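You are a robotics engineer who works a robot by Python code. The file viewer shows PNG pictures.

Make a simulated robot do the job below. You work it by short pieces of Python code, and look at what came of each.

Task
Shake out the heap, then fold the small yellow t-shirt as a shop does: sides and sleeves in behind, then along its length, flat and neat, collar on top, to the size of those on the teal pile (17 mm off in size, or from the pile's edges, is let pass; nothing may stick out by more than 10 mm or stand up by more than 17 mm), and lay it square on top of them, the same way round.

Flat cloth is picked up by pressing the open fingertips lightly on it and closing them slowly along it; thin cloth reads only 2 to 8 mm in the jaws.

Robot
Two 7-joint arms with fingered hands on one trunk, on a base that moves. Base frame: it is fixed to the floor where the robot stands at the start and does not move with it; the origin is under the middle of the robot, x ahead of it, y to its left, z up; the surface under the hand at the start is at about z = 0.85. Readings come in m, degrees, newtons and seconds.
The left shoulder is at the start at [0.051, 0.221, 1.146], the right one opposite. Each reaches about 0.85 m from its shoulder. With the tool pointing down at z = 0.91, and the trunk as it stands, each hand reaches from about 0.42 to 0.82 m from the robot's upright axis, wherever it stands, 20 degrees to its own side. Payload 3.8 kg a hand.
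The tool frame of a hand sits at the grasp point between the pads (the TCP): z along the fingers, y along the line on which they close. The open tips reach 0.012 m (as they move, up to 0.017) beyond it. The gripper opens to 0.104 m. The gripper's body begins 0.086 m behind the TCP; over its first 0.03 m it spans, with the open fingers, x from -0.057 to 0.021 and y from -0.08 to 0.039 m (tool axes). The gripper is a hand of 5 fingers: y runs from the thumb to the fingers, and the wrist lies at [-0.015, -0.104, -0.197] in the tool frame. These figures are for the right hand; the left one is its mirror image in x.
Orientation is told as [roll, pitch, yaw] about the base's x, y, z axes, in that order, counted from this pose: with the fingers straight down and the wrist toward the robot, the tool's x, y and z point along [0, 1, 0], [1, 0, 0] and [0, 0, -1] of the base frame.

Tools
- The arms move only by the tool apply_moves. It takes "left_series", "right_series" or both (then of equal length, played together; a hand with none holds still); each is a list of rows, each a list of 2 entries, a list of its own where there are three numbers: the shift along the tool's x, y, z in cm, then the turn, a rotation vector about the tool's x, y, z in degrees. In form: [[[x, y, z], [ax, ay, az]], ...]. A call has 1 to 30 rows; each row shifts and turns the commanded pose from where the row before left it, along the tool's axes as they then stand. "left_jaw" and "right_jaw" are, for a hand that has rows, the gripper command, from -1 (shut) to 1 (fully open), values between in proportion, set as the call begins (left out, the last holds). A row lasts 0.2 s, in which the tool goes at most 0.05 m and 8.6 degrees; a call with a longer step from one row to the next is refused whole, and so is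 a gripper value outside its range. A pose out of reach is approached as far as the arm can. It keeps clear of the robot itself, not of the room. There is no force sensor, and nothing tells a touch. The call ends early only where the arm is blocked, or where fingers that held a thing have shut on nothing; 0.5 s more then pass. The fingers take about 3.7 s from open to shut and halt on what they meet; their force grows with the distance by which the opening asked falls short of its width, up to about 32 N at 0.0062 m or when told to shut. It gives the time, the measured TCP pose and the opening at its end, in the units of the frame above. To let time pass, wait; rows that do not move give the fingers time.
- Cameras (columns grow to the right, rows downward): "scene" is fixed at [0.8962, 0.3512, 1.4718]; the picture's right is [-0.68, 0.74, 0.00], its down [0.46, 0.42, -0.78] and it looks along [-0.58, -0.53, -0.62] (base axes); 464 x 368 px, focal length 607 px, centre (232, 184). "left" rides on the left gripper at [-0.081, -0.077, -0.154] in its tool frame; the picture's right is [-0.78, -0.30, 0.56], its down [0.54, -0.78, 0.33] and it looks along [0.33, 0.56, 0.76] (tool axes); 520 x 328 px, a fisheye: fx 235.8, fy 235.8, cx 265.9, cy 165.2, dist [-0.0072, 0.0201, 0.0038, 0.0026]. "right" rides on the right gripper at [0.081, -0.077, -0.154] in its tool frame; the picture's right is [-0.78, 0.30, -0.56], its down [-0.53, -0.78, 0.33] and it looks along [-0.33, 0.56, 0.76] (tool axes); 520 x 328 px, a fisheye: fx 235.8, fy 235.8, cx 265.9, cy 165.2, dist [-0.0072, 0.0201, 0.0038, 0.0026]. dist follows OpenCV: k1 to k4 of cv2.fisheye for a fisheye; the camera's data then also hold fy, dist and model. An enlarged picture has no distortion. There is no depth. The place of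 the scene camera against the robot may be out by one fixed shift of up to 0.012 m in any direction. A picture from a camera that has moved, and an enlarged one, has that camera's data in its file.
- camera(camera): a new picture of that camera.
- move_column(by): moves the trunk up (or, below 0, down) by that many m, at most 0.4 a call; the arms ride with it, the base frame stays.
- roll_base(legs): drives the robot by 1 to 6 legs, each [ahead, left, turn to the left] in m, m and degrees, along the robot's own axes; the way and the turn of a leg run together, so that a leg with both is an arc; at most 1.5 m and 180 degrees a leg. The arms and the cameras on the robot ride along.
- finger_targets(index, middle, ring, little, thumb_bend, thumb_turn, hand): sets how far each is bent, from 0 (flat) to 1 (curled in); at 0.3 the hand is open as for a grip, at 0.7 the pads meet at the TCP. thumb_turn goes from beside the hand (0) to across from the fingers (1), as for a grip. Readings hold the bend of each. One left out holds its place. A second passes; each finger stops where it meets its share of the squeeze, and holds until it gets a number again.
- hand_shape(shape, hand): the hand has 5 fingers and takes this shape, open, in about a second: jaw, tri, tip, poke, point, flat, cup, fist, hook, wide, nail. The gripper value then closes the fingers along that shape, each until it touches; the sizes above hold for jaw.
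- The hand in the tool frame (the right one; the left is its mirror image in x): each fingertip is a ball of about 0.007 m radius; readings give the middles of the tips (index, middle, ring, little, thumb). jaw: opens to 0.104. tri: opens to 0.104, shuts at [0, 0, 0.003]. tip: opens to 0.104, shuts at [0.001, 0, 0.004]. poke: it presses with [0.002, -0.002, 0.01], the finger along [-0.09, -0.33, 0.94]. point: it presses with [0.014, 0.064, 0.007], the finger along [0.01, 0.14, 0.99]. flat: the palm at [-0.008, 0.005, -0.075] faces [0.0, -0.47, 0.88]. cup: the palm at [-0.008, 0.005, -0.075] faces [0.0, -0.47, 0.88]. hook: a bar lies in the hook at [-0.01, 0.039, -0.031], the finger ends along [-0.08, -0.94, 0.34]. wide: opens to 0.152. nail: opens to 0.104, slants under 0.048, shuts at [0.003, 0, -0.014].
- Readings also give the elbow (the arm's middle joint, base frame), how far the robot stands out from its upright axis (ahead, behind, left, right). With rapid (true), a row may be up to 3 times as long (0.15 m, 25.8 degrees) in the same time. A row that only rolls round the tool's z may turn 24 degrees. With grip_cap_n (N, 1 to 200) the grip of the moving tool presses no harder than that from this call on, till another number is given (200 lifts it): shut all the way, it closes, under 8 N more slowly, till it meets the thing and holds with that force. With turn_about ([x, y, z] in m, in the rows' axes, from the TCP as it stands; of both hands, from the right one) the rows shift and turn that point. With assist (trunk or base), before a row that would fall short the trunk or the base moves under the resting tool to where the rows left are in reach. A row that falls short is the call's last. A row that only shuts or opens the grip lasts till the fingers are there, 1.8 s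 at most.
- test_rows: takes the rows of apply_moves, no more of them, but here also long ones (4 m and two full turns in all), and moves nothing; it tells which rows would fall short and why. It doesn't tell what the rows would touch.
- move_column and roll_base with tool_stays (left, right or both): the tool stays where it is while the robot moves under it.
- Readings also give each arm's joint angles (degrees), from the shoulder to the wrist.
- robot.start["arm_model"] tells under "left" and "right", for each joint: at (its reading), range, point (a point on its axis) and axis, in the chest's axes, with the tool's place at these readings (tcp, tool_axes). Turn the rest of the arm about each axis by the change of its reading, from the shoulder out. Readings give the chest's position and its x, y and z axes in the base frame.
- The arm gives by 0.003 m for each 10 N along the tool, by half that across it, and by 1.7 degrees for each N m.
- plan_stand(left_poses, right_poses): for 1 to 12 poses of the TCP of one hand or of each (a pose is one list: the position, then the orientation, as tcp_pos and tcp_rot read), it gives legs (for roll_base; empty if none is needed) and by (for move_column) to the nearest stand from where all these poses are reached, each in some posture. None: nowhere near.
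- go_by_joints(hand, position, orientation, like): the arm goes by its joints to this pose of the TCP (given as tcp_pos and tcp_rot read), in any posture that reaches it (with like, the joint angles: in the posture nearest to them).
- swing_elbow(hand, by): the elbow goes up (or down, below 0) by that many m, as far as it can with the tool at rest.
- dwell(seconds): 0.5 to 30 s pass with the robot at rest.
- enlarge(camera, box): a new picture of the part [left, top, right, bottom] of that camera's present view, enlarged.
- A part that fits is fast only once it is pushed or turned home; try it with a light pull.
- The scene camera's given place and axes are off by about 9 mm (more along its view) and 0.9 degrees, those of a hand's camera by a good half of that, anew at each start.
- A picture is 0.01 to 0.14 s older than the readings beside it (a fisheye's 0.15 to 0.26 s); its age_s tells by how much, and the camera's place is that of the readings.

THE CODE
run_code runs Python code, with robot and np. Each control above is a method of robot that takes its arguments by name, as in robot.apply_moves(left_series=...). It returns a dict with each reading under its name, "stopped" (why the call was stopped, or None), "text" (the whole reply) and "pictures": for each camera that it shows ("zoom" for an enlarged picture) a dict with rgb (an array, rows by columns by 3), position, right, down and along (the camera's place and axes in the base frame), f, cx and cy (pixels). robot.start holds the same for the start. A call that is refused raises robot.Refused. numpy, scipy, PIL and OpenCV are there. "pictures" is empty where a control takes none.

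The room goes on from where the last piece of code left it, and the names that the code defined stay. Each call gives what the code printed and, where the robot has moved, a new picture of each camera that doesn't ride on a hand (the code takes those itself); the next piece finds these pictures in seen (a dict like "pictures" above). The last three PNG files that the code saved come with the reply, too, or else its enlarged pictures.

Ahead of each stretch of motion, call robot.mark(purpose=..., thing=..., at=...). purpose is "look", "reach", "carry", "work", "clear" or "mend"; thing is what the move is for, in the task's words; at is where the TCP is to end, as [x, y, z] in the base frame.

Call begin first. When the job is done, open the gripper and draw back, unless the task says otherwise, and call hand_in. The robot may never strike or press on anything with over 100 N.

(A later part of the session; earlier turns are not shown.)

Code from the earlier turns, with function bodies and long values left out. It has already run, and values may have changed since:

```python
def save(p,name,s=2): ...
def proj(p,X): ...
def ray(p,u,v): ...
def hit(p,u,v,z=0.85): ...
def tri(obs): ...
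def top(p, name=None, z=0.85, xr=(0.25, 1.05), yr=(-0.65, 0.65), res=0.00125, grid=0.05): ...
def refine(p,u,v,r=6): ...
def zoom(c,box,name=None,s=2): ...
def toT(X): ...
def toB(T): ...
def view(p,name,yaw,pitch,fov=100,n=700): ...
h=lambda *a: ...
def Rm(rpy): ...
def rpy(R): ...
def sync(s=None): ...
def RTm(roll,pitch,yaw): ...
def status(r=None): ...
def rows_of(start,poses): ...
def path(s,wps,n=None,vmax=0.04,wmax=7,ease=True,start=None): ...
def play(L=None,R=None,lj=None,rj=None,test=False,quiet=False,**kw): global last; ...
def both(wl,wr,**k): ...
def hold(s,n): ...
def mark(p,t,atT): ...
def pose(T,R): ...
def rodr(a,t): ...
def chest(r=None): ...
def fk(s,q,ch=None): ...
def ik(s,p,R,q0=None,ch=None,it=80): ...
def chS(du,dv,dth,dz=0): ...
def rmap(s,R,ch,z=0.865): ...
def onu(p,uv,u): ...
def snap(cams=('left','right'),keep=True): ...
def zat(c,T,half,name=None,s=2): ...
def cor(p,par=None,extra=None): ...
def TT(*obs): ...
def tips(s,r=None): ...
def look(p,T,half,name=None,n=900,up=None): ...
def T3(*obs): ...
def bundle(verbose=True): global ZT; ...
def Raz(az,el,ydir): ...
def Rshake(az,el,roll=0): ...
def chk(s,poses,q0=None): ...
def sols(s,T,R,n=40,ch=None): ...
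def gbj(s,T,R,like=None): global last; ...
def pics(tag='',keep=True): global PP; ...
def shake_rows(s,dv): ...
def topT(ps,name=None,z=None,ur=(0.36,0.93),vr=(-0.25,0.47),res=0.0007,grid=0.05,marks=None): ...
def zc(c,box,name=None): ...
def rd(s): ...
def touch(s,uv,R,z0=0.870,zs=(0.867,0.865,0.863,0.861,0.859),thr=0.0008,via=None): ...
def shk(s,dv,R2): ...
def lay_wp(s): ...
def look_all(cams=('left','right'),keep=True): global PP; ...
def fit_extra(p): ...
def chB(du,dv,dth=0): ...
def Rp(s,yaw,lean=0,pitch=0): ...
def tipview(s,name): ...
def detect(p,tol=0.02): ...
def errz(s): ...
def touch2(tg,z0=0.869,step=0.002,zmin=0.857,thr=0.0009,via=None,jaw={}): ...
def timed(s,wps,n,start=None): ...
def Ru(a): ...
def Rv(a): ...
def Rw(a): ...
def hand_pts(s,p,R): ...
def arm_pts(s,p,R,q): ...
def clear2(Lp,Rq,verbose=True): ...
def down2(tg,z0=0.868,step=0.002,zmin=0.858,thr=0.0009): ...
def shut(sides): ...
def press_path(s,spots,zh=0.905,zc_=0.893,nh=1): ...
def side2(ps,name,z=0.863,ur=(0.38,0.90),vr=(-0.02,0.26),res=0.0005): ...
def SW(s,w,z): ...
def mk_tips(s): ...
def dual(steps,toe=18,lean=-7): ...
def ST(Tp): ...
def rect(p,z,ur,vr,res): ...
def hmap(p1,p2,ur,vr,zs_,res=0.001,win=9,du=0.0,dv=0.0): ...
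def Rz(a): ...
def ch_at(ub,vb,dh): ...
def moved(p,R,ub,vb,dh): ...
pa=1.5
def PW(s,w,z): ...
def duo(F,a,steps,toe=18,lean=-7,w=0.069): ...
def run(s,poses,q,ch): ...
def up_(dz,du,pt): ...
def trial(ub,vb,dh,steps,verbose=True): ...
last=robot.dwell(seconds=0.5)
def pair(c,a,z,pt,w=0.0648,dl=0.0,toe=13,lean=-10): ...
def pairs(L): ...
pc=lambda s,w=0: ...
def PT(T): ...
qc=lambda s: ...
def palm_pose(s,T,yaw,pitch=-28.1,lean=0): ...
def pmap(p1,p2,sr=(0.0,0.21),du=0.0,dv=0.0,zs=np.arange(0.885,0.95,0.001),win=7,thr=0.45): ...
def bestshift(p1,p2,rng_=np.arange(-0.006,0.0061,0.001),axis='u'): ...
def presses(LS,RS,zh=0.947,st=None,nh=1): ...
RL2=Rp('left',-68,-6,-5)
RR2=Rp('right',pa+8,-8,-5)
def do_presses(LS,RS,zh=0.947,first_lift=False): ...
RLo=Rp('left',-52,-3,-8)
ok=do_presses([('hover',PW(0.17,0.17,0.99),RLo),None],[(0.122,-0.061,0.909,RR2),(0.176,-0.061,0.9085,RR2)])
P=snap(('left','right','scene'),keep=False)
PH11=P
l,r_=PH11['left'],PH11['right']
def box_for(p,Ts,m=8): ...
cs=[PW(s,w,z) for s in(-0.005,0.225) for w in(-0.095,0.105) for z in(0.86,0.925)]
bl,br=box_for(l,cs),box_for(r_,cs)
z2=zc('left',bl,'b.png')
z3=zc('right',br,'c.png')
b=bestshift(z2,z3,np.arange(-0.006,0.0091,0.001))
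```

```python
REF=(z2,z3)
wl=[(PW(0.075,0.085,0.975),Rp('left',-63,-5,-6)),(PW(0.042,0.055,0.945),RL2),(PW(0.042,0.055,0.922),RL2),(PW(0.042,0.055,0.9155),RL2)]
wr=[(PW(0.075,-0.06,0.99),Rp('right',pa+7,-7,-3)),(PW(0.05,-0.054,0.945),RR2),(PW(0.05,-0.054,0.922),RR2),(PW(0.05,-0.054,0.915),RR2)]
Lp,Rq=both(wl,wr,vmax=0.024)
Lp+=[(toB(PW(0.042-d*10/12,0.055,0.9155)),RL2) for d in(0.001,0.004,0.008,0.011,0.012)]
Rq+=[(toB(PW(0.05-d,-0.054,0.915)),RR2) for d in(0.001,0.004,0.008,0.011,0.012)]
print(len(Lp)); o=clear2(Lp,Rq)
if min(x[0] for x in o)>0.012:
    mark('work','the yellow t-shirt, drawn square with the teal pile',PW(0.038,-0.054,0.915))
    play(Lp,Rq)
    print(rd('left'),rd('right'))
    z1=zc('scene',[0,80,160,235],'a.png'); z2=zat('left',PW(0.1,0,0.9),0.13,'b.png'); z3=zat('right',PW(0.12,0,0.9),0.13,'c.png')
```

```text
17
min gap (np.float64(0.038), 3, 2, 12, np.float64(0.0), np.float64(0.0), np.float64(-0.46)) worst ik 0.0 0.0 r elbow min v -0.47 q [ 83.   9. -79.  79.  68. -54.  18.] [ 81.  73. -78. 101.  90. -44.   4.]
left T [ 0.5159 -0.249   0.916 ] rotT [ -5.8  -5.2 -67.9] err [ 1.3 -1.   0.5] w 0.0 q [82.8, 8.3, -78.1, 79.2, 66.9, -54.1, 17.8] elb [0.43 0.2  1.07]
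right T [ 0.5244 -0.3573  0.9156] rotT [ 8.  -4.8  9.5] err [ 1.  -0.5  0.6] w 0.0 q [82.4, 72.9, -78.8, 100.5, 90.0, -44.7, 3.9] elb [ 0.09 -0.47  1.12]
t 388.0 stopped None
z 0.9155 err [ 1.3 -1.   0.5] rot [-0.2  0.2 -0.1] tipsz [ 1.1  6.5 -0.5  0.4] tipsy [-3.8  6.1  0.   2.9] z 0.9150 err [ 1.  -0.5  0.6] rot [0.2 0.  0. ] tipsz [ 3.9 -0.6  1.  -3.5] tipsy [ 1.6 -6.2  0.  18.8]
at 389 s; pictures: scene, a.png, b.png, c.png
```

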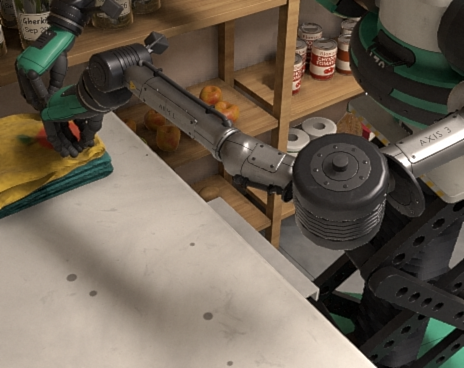

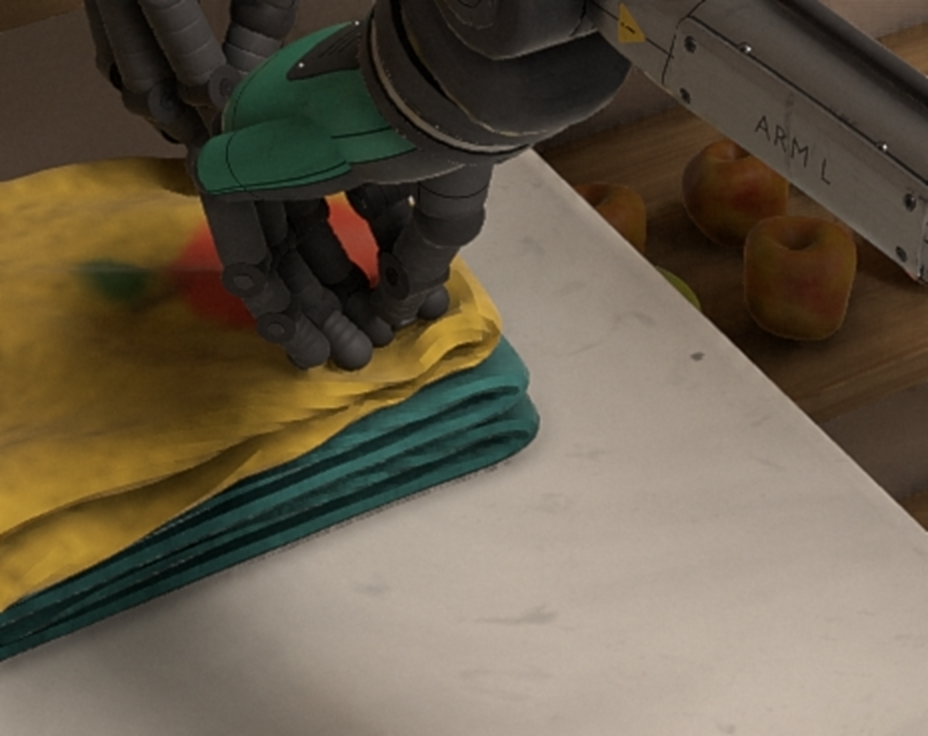

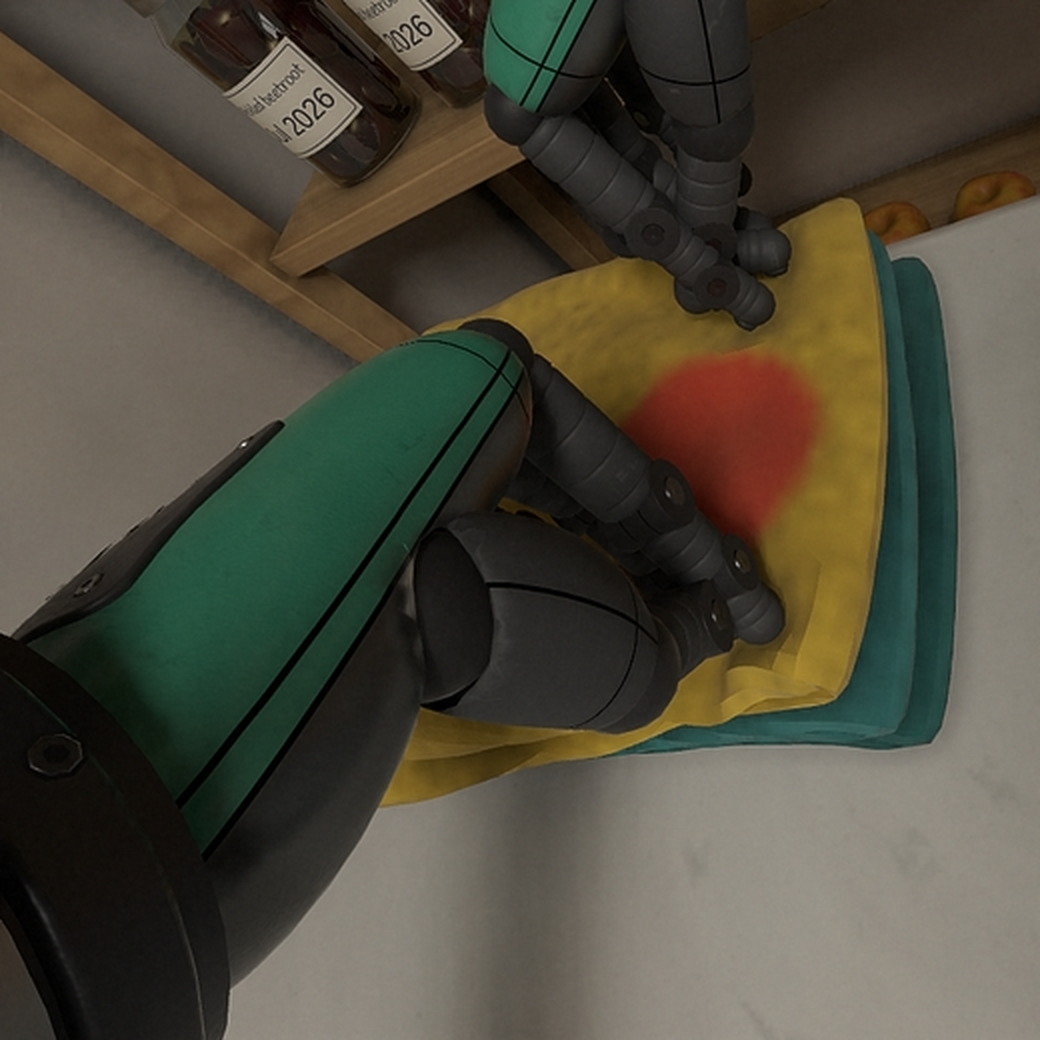

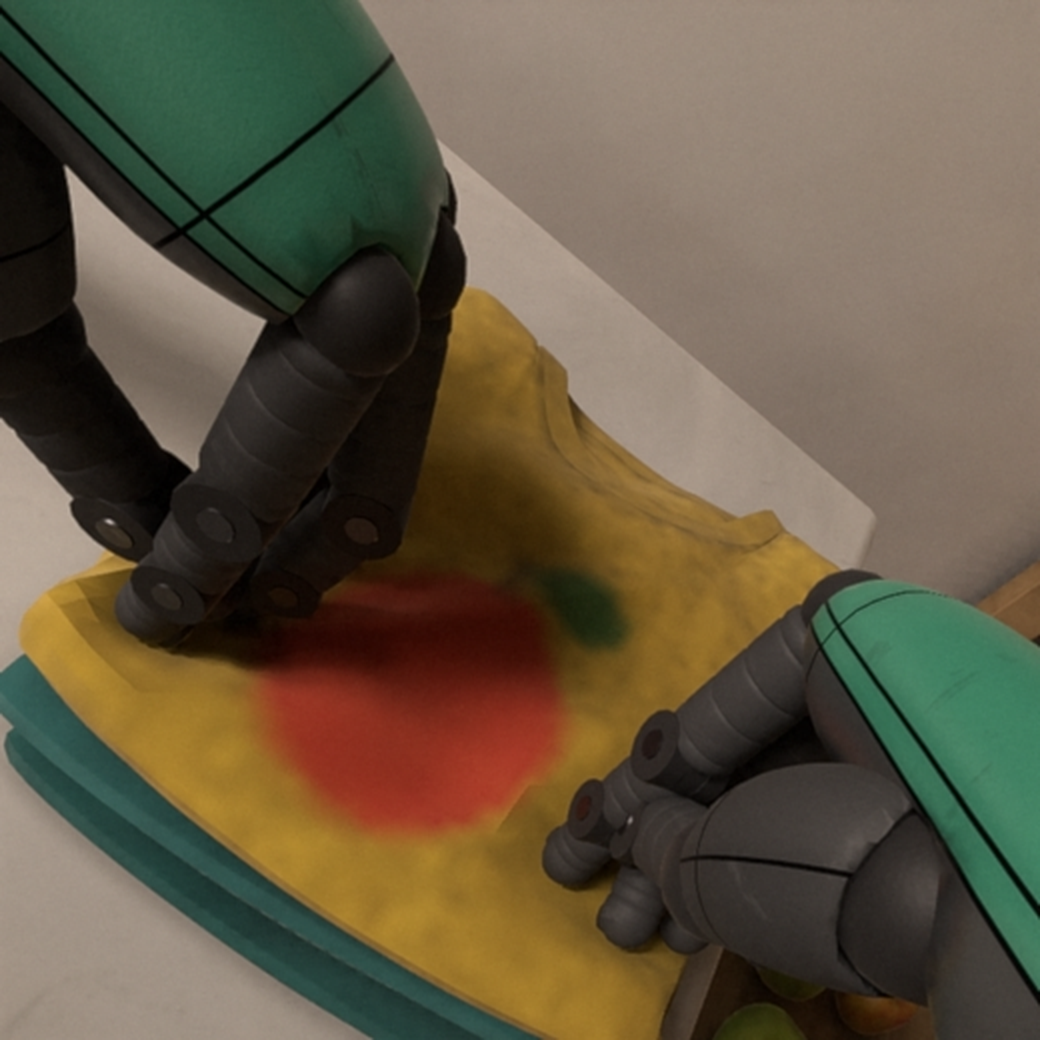

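```python
for zz in (0.903,0.908,0.913):
    print(zz,[PT(toT(hit(cor(z3),*h(*q),zz)))[:2].tolist() for q in((566,370),(772,511),(470,288),(540,345))])
print('leaf',TT((z3,585,605),(z1,113,280)), 'was', TT((REF[1],619,326),(REF[0],342,520)))
print(last['right_fingertips'],last['left_fingertips'],last['right_bend'],last['left_bend'])
```

```text
0.903 [[0.2274, 0.0459], [0.2419, -0.0562], [0.2306, 0.094], [0.2299, 0.06]]
0.908 [[0.2188, 0.0442], [0.2329, -0.0548], [0.2219, 0.0908], [0.2212, 0.0578]]
0.913 [[0.2102, 0.0424], [0.2239, -0.0534], [0.2132, 0.0875], [0.2126, 0.0556]]
leaf (array([ 0.5907, -0.3138,  0.9174]), [0.0017, 0.0017]) was (array([ 0.5959, -0.3145,  0.9178]), [0.0016, 0.0016])
[[0.0088, 0.0016, 0.0039], [-0.0097, -0.0062, -0.0006], [-0.0275, 0.0, 0.001], [-0.0435, 0.001, -0.012], [0.0009, 0.0188, -0.0035]] [[-0.0062, -0.0038, 0.0011], [0.0099, 0.0061, 0.0065], [0.0281, 0.0, -0.0005], [0.0425, 0.0012, -0.0124], [0.003, 0.0029, 0.0004]] [0.7, 0.74, 0.71, 0.72, 0.7, 1.0] [0.72, 0.68, 0.72, 0.72, 0.75, 1.0]
at 389 s; pictures: none, as the robot has not moved
```

```python
Lp=[(toB(PW(0.032-d/3,0.055,0.915)),RL2) for d in(0.001,0.004,0.006,0.006)]
Rq=[(toB(PW(0.038-d,-0.054,0.914)),RR2) for d in(0.001,0.004,0.006,0.006)]
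RL3=Rp('left',-62,-4,-12); RR3=Rp('right',pa+3,-3,2)
wl=[(PW(0.031,0.056,0.945),RL2),(PW(0.10,0.12,0.975),RL3),(PW(0.175,0.16,0.965),RL3)]
wr=[(PW(0.033,-0.054,0.945),RR2),(PW(0.10,-0.085,0.995),RR3),(PW(0.17,-0.10,1.01),RR3)]
n=max(len(path('left',wl,vmax=0.028,start=Lp[-1])),len(path('right',wr,vmax=0.028,start=Rq[-1])))
L2=path('left',wl,n=n,vmax=0.028,start=Lp[-1]); R2=path('right',wr,n=n,vmax=0.028,start=Rq[-1])
o=clear2(Lp+L2,Rq+R2)
mark('work','the yellow t-shirt, drawn square with the teal pile',PW(0.032,-0.054,0.914))
play(Lp,Rq,quiet=True)
mark('reach','the sides of the yellow t-shirt, to square them',PW(0.17,-0.10,1.01))
play(L2,R2)
P=snap(('left','right'),keep=False); l,r_=P['left'],P['right']
z2=zc('left',box_for(l,cs),'b.png'); z3=zc('right',box_for(r_,cs),'c.png')
side2([[z2],[z3]],'a.png',z=0.912,ur=(0.44,0.74),vr=(-0.42,-0.17),res=0.0004)
b=bestshift(z2,z3,np.arange(0,0.0091,0.001)); print(b); Hm,Q=pmap(z2,z3,du=b[1],thr=0.4)
```

```text
min gap (np.float64(0.037), 3, 2, 1, np.float64(0.0), np.float64(0.0), np.float64(-0.47)) worst ik 0.0 0.0 r elbow min v -0.47 q [ 84.  24. -70.  76.  77. -51.   0.] [ 98.  40. -76.  54.  88. -66.  -5.]
left T [ 0.6562 -0.1398  0.9655] rotT [ -3.9 -12.2 -62.1] err [ 1.4 -0.5  0.5] w 0.0 q [83.7, 23.3, -70.0, 75.3, 77.3, -50.7, -0.1] elb [0.44 0.27 1.09]
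right T [ 0.6574 -0.3986  1.0099] rotT [3.  1.7 4.8] err [ 0.9  0.8 -0.1] w 0.0 q [97.9, 40.3, -76.5, 54.1, 88.2, -65.8, -5.5] elb [ 0.24 -0.4   1.15]
t 393.2 stopped None
(0.745, np.float64(0.004))
  s\w   75   60   45   30   15    0  -15  -30  -45  -60  -75
  210   37   30   18   18    .    .   56   -2   25   11   28
  195   36   32   19   18    .   14   15   17   25   26   29
  180   30   34    .   16   14    .   21    .   27   27   31
  165    3   35    .   28   28   29   32   31   29   29   29
  150   11   35   31   29   29   32   33   33   32   30   29
  135   35   34   32   34   34   34   34   34   33   32   30
  120   35   33   33   34   34   32   34   33   33   32   30
  105   35   34   30   29   28   29   31   31   32   31   30
   90   16   33   29   29   28   28   28   30   32   31   30
   75    .   33   29   28   28   28   27   28   32   30   29
   60    .   32   29   28    .    .   28   32   32   28   29
   45    .   30   29   29   27   25   29   31   31   29   29
   30   61   34   31   30   29   27   28   30   30   29   29
   15    .    .    .   30   28   26   27    .   30   30    .
    0    .    .    .   28   26   24   23   45   29   27   28
at 393 s; pictures: scene, b.png, c.png, a.png
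```

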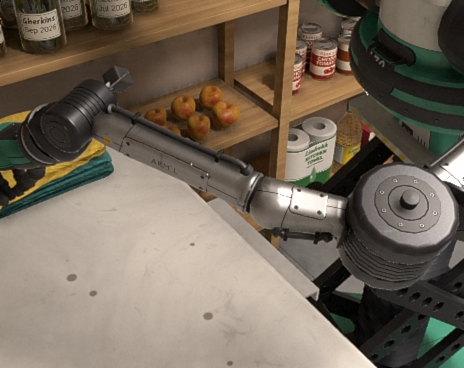

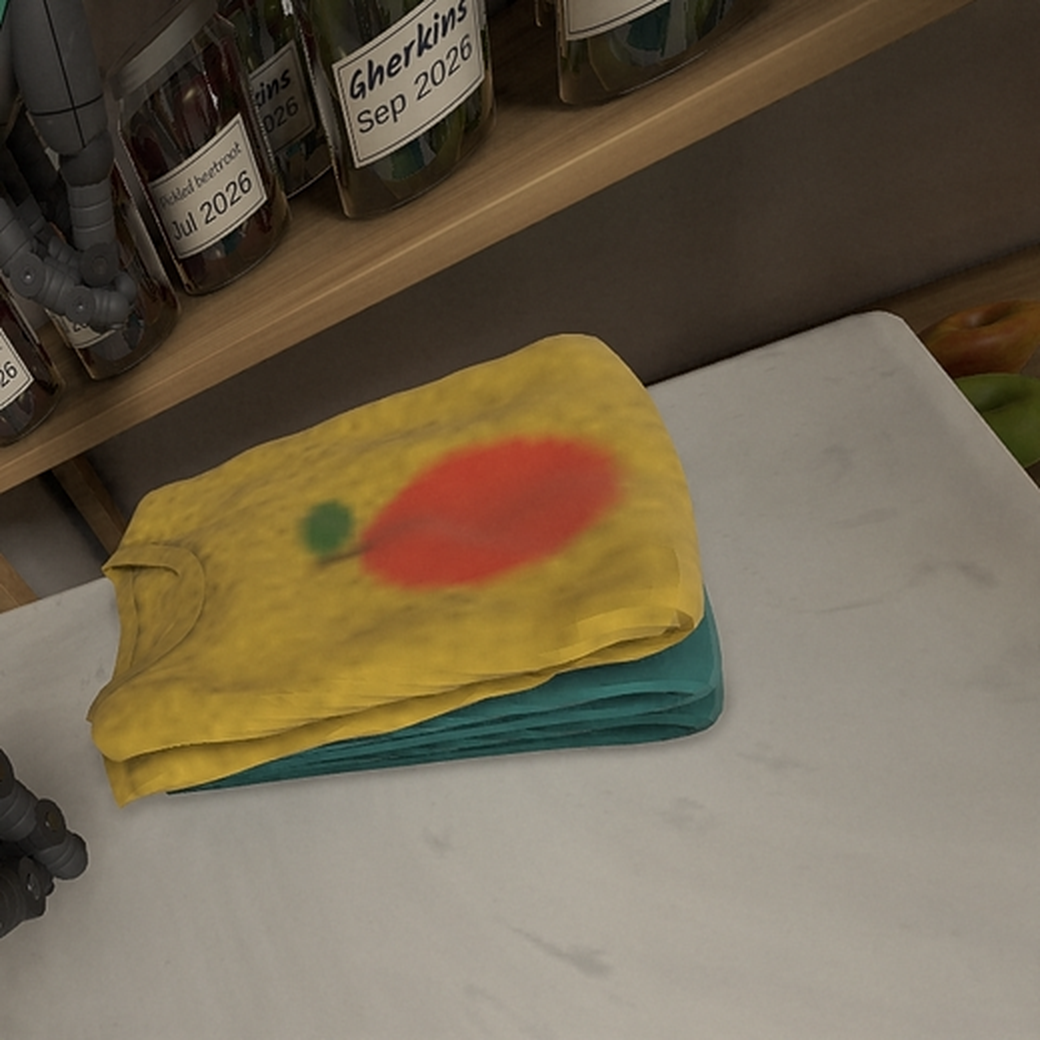

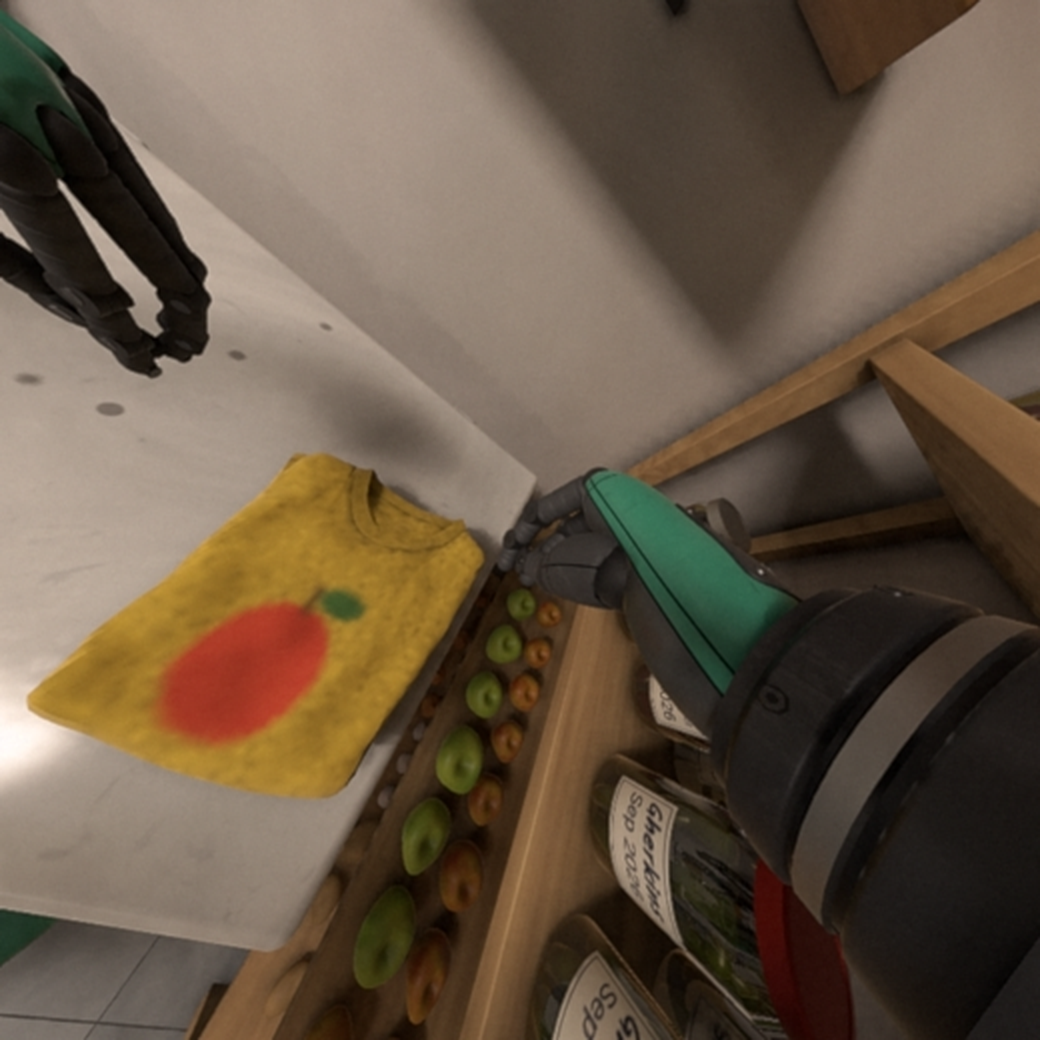

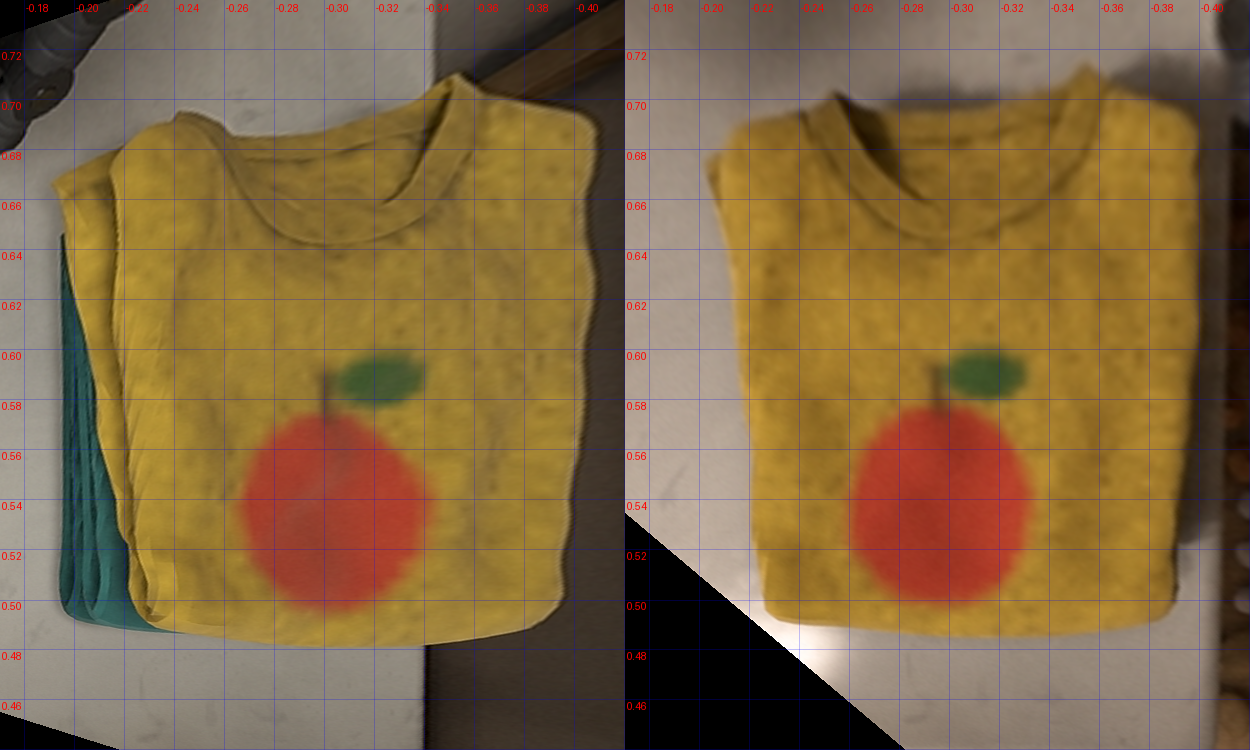

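```python
MID={'left':np.array([0.011,0.0135,0.004]),'right':np.array([0.006,0.028,0.004])}
def at_tip(s,T,R,off): return (toT(toB(T)-R@off),R)
for yaw,pt in((-88,-42),(-82,-42),(-75,-42),(-85,-32),(-85,-48)):
    R_=Rp('left',yaw,-4,pt)
    wl=[at_tip('left',PW(0.178,0.135,0.915),R_,MID['left']),at_tip('left',PW(0.178,0.118,0.902),R_,MID['left']),at_tip('left',PW(0.178,0.09,0.902),R_,MID['left'])]
    Lp=path('left',wl,vmax=0.02); q=np.array(last['left_joint angles']); wst=0; Q_=[]
    for p,R in Lp: q,e=ik('left',p,R,q); wst=max(wst,e); Q_.append(q)
    p,R=Lp[-1]
    print(yaw,pt,round(wst,4),np.round(q),'min|q6|',np.abs(np.array(Q_)[:,5]).min().round(),'elb',np.round(toT(fk('left',q)[2][3]),2),'wrist',np.round(toT(p+R@np.array([0.015,-0.104,-0.197])),3))
    print('    tips',[PT(toT(p+R@np.array(t))).tolist() for t in([-0.006,0.0135,0.004],[0.011,0.0135,0.004],[0.027,0.0145,0],[0.042,0.016,-0.013],[0,-0.0145,0.003])])
for nm,ob in(('hem corner',((z2,121,806),(z3,294,455))),('collar tip R',((z2,102,568),(z3,462,520))),('collar tip L',((z2,87,718),(z3,373,470))),('shoulder R',((z2,148,492),(z3,484,556)))):
    X,e=TT(*ob); print(nm,PT(X),e)
```

```text
-88 -42 0.0002 [ 65.   7. -47.  44. 118. -53. -81.] min|q6| 42.0 elb [0.4 0.2 1. ] wrist [0.67  0.013 0.972]
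    tips [[0.161, 0.0906, 0.9029], [0.178, 0.09, 0.902], [0.1942, 0.0913, 0.9048], [0.21, 0.0983, 0.9147], [0.1669, 0.1119, 0.8846]]
-82 -42 0.0002 [ 61.  11. -48.  55. 114. -43. -73.] min|q6| 38.0 elb [0.4  0.23 0.99] wrist [0.647 0.012 0.972]
    tips [[0.1611, 0.0889, 0.9029], [0.178, 0.09, 0.902], [0.194, 0.093, 0.9048], [0.209, 0.1016, 0.9147], [0.1647, 0.1106, 0.8846]]
-75 -42 0.0001 [ 58.  15. -52.  65. 109. -32. -63.] min|q6| 31.0 elb [0.39 0.25 0.98] wrist [0.62  0.009 0.972]
    tips [[0.1613, 0.0868, 0.9029], [0.178, 0.09, 0.902], [0.1935, 0.0949, 0.9048], [0.2073, 0.1053, 0.9147], [0.1623, 0.1088, 0.8846]]
-85 -32 0.0002 [ 69.  10. -55.  51. 109. -48. -63.] min|q6| 44.0 elb [0.41 0.22 1.02] wrist [ 0.66  -0.003  1.01 ]
    tips [[0.161, 0.0896, 0.903], [0.178, 0.09, 0.902], [0.1942, 0.0917, 0.905], [0.2097, 0.0977, 0.9159], [0.1656, 0.114, 0.8887]]
-85 -48 0.0002 [ 60.   7. -43.  47. 121. -50. -85.] min|q6| 38.0 elb [0.39 0.21 0.98] wrist [0.658 0.019 0.949]
    tips [[0.161, 0.0898, 0.9028], [0.178, 0.09, 0.902], [0.1941, 0.0925, 0.9047], [0.2095, 0.1013, 0.9138], [0.1659, 0.1093, 0.8824]]
hem corner [0.1938 0.1012 0.9013] [0.0012, 0.0012]
collar tip R [ 0.2278 -0.057   0.9101] [0.0012, 0.0012]
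collar tip L [0.2234 0.0465 0.9013] [0.0019, 0.0019]
shoulder R [ 0.1997 -0.097   0.9198] [0.0025, 0.0025]
at 393 s; pictures: none, as the robot has not moved
```

```python
RL4=Rp('left',-88,-4,-42); RR4=Rp('right',pa-5,0,0)
wl=[at_tip('left',PW(0.178,0.142,0.922),Rp('left',-84,-4,-37),MID['left']),at_tip('left',PW(0.178,0.119,0.902),RL4,MID['left'])]
wr=[(PW(0.164,-0.122,0.95),RR4),(PW(0.162,-0.121,0.908),RR4)]
Lp,Rq=both(wl,wr,vmax=0.02,wmax=6)
for f in (0.15,0.4,0.65,0.88,1.0):
    T_,R_=at_tip('left',PW(0.178,0.119-0.030*f,0.902),RL4,MID['left']); Lp.append((toB(T_),R_))
    Rq.append((toB(PW(0.162,-0.121+0.014*min(1,f/0.5),0.908)),RR4))
print(len(Lp)); o=clear2(Lp,Rq); r=play(Lp,Rq,test=True)
if 'every row' in r['text'] and min(x[0] for x in o)>0.012:
    mark('work','the hem corner of the yellow t-shirt, tucked in',T_)
    play(Lp,Rq,lj=-0.75,rj=-0.25)
    print(rd('left'),rd('right'))
    z1=zc('scene',[0,80,160,235],'a.png'); z2=zat('left',PW(0.16,0.06,0.9),0.10,'b.png'); z3=zat('right',PW(0.16,0,0.9),0.13,'c.png')
```

```text
15
min gap (np.float64(0.131), 2, 11, 14, np.float64(0.0), np.float64(0.0), np.float64(-0.41)) worst ik 0.0 0.0 r elbow min v -0.41 q [ 65.   6. -47.  44. 118. -53. -81.] [ 89.  46. -82.  65.  77. -52.  11.]
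every row is in reach
left fingertips at the last pose, as now bent (base frame): [[0.593, -0.315, 0.894], [0.612, -0.324, 0.896], [0.629, -0.323, 0.898], [0.645, -0.319, 0.907], [0.605, -0.314, 0.897]]
right fingertips at the last pose, as now bent (base frame): [[0.567, -0.509, 0.909], [0.561, -0.531, 0.91], [0.561, -0.547, 0.908], [0.558, -0.562, 0.921], [0.573, -0.521, 0.91]]
left T [ 0.65   -0.1982  0.897 ] rotT [ -4.1 -41.9 -87.9] err [ 1.5 -0.8  0.5] w 0.0106 q [64.8, 5.6, -44.6, 43.3, 115.7, -53.7, -80.0] elb [0.4 0.2 1. ]
right T [ 0.6502 -0.4062  0.9075] rotT [-0.1 -0.1 -3.5] err [ 1.5  0.3 -0.5] w 0.04 q [89.7, 45.8, -82.6, 65.1, 77.5, -52.1, 10.8] elb [ 0.22 -0.41  1.12]
t 396.7 stopped None
z 0.8965 err [ 1.5 -0.8  0.5] rot [ 0.1 -0.  -0.1] tipsz [3.8 3.5 0.3 3.2] tipsy [ 13.9  13.4  14.5 -13.8] z 0.9080 err [ 1.5  0.3 -0.5] rot [-0.1 -0.1  0. ] tipsz [4.6 3.9 0.2 3.4] tipsy [ 26.7  26.4  26.5 -28. ]
at 397 s; pictures: scene, a.png, b.png, c.png
```

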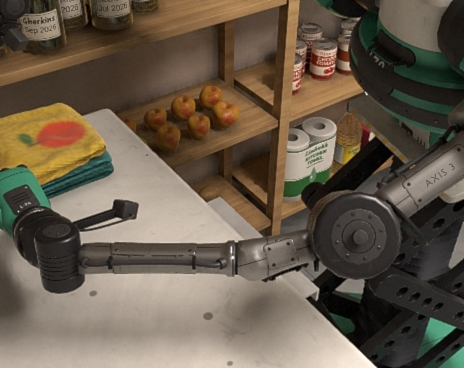

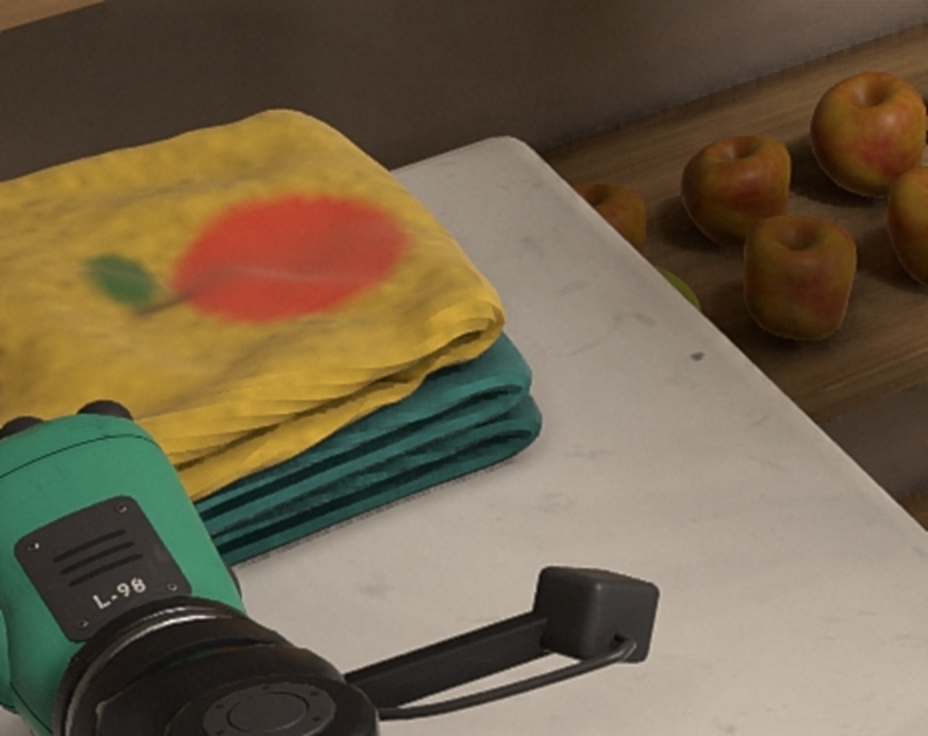

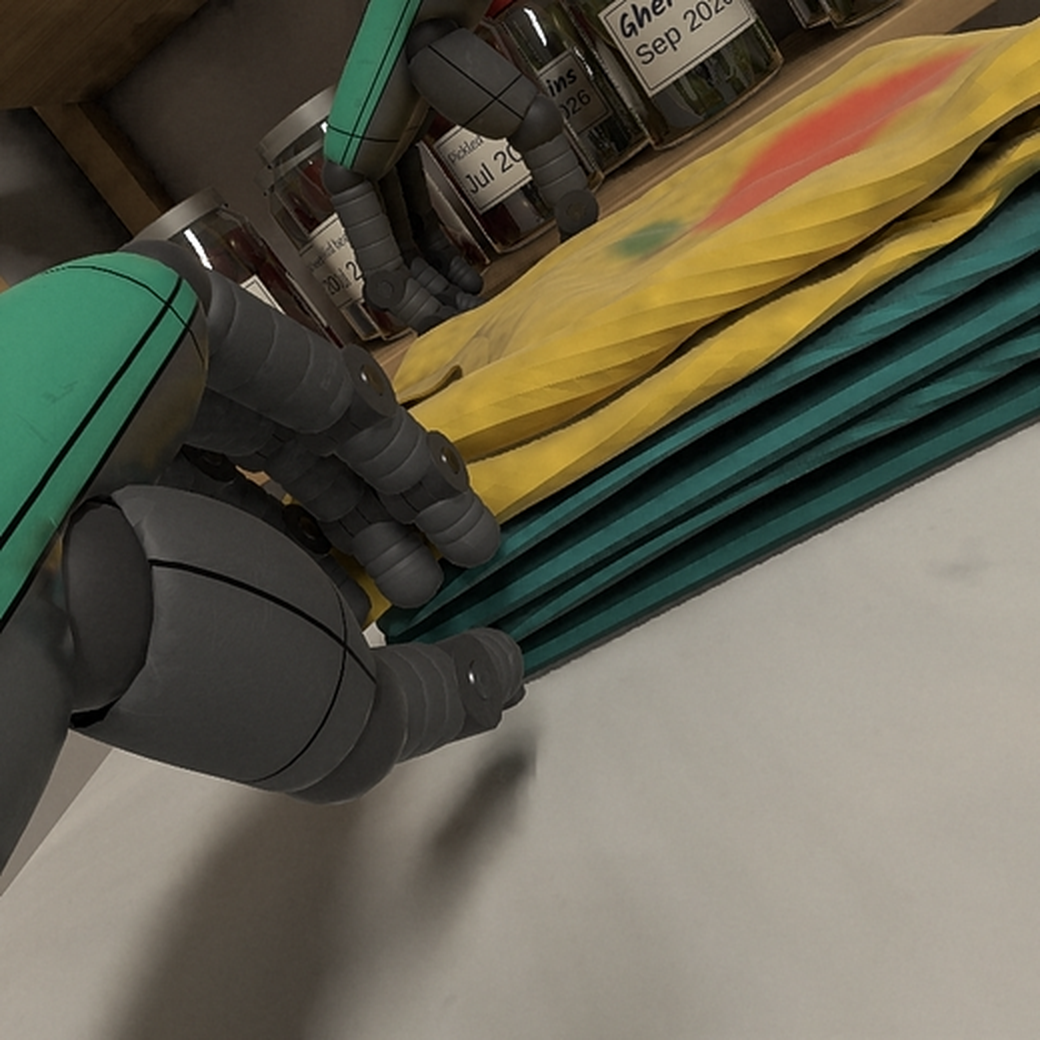

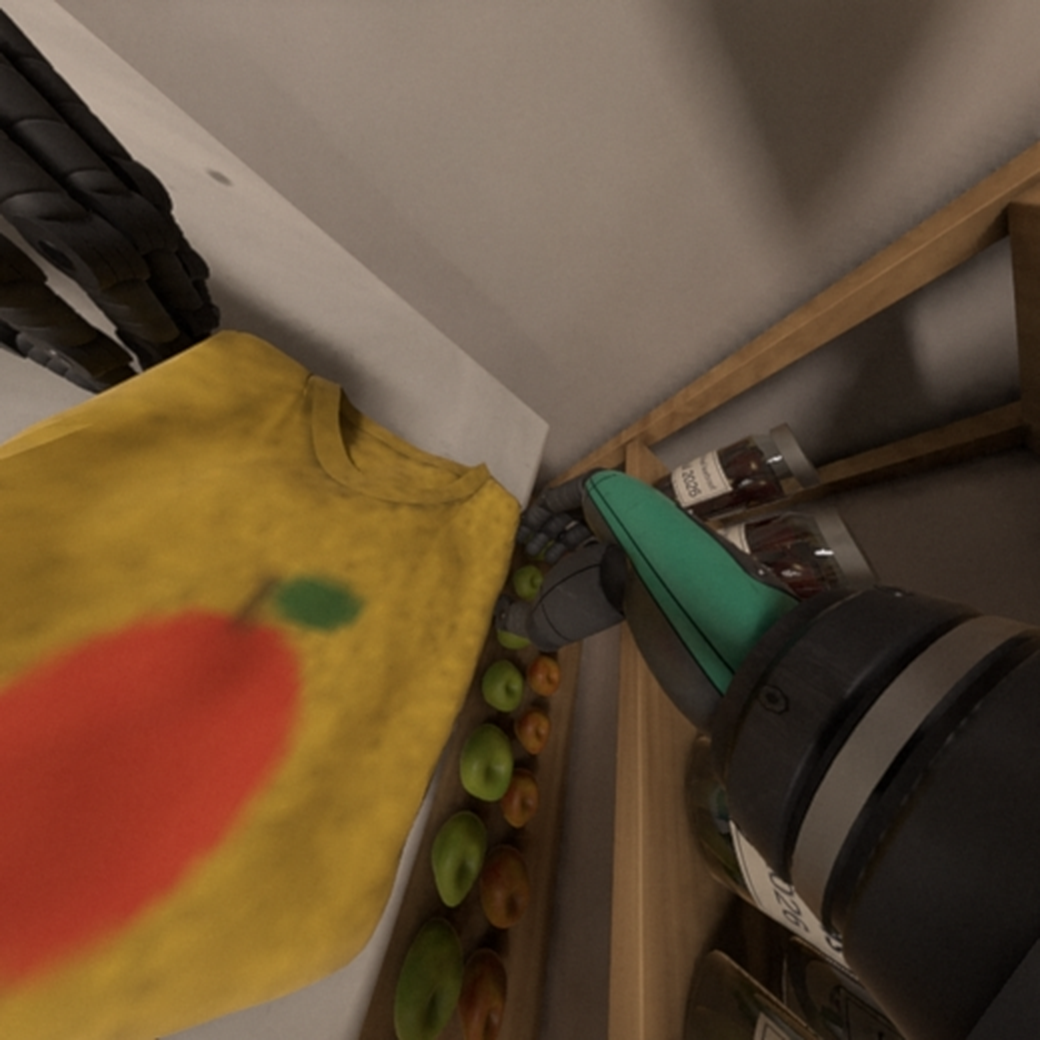

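```python
wl=[at_tip('left',PW(0.178,0.115,0.904),RL4,MID['left']),(PW(0.175,0.15,0.935),Rp('left',-78,-4,-30)),(PW(0.175,0.165,0.975),Rp('left',-60,-4,-12))]
wr=[(PW(0.162,-0.12,0.912),RR4),(PW(0.16,-0.118,0.96),RR4),(PW(0.15,-0.075,1.04),Rp('right',pa+4,-3,4))]
Lp,Rq=both(wl,wr,vmax=0.024,wmax=7); print(len(Lp)); o=clear2(Lp,Rq)
mark('clear','the yellow t-shirt on the pile',PW(0.175,0.165,0.975))
play(Lp,Rq)
P=snap(('left','right'),keep=False); l,r_=P['left'],P['right']
z2=zc('left',box_for(l,cs),'b.png'); z3=zc('right',box_for(r_,cs),'c.png')
side2([[z2],[z3]],'a.png',z=0.912,ur=(0.44,0.74),vr=(-0.42,-0.17),res=0.0004)
b=bestshift(z2,z3,np.arange(0,0.0091,0.001)); print(b); Hm,Q=pmap(z2,z3,du=b[1],thr=0.4)
```

```text
10
min gap (np.float64(0.144), 2, 11, 0, np.float64(0.0), np.float64(0.0), np.float64(-0.41)) worst ik 0.0 0.0 r elbow min v -0.42 q [ 85.  25. -71.  78.  76. -51.   4.] [101.  43. -77.  62.  88. -71.   0.]
left T [ 0.6559 -0.1352  0.9751] rotT [ -4.1 -12.2 -59.9] err [ 1.2 -0.8  0.1] w 0.0106 q [86.5, 25.1, -73.0, 77.5, 77.4, -49.9, 4.7] elb [0.44 0.28 1.1 ]
right T [ 0.6369 -0.3744  1.0399] rotT [3.  3.8 5.5] err [ 1.   0.5 -0.1] w 0.04 q [101.3, 42.8, -77.3, 61.8, 87.8, -71.0, 0.2] elb [ 0.23 -0.4   1.16]
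t 399.2 stopped None
(0.75, np.float64(0.004))
  s\w   75   60   45   30   15    0  -15  -30  -45  -60  -75
  210   39   32   19   19    .    .   29   -2   27   11   31
  195   40   34   20   20    .   15   17   26   26   27   33
  180   40    1    .   17    .   21   23    .   28   28   33
  165   37   37    .   29   29   30   33   33   30   30   31
  150    .   38   33   30   30   33   34   35   33   32   31
  135   38   37   34   36   36   36   37   36   35   34   32
  120   38   36   36   36   36   35   36   35   35   34   32
  105   38   36   33   32   31   31   34   33   34   34   33
   90   38   35   32   31   31   31   30   32   34   34   32
   75    .   36   31   31   31   30   30   31   34   32   31
   60    .   34   31   31    .   30   31   34   34   31   31
   45    .   33   32   32   30   28   32   33   33   32   32
   30    .   36   34   34   32   29   31   33   33   32   32
   15    7   37   35   33   31   29   31    .    .   33    .
    0    .   13   35   32   30   27   26    .   28   26   30
at 399 s; pictures: scene, b.png, c.png, a.png
```

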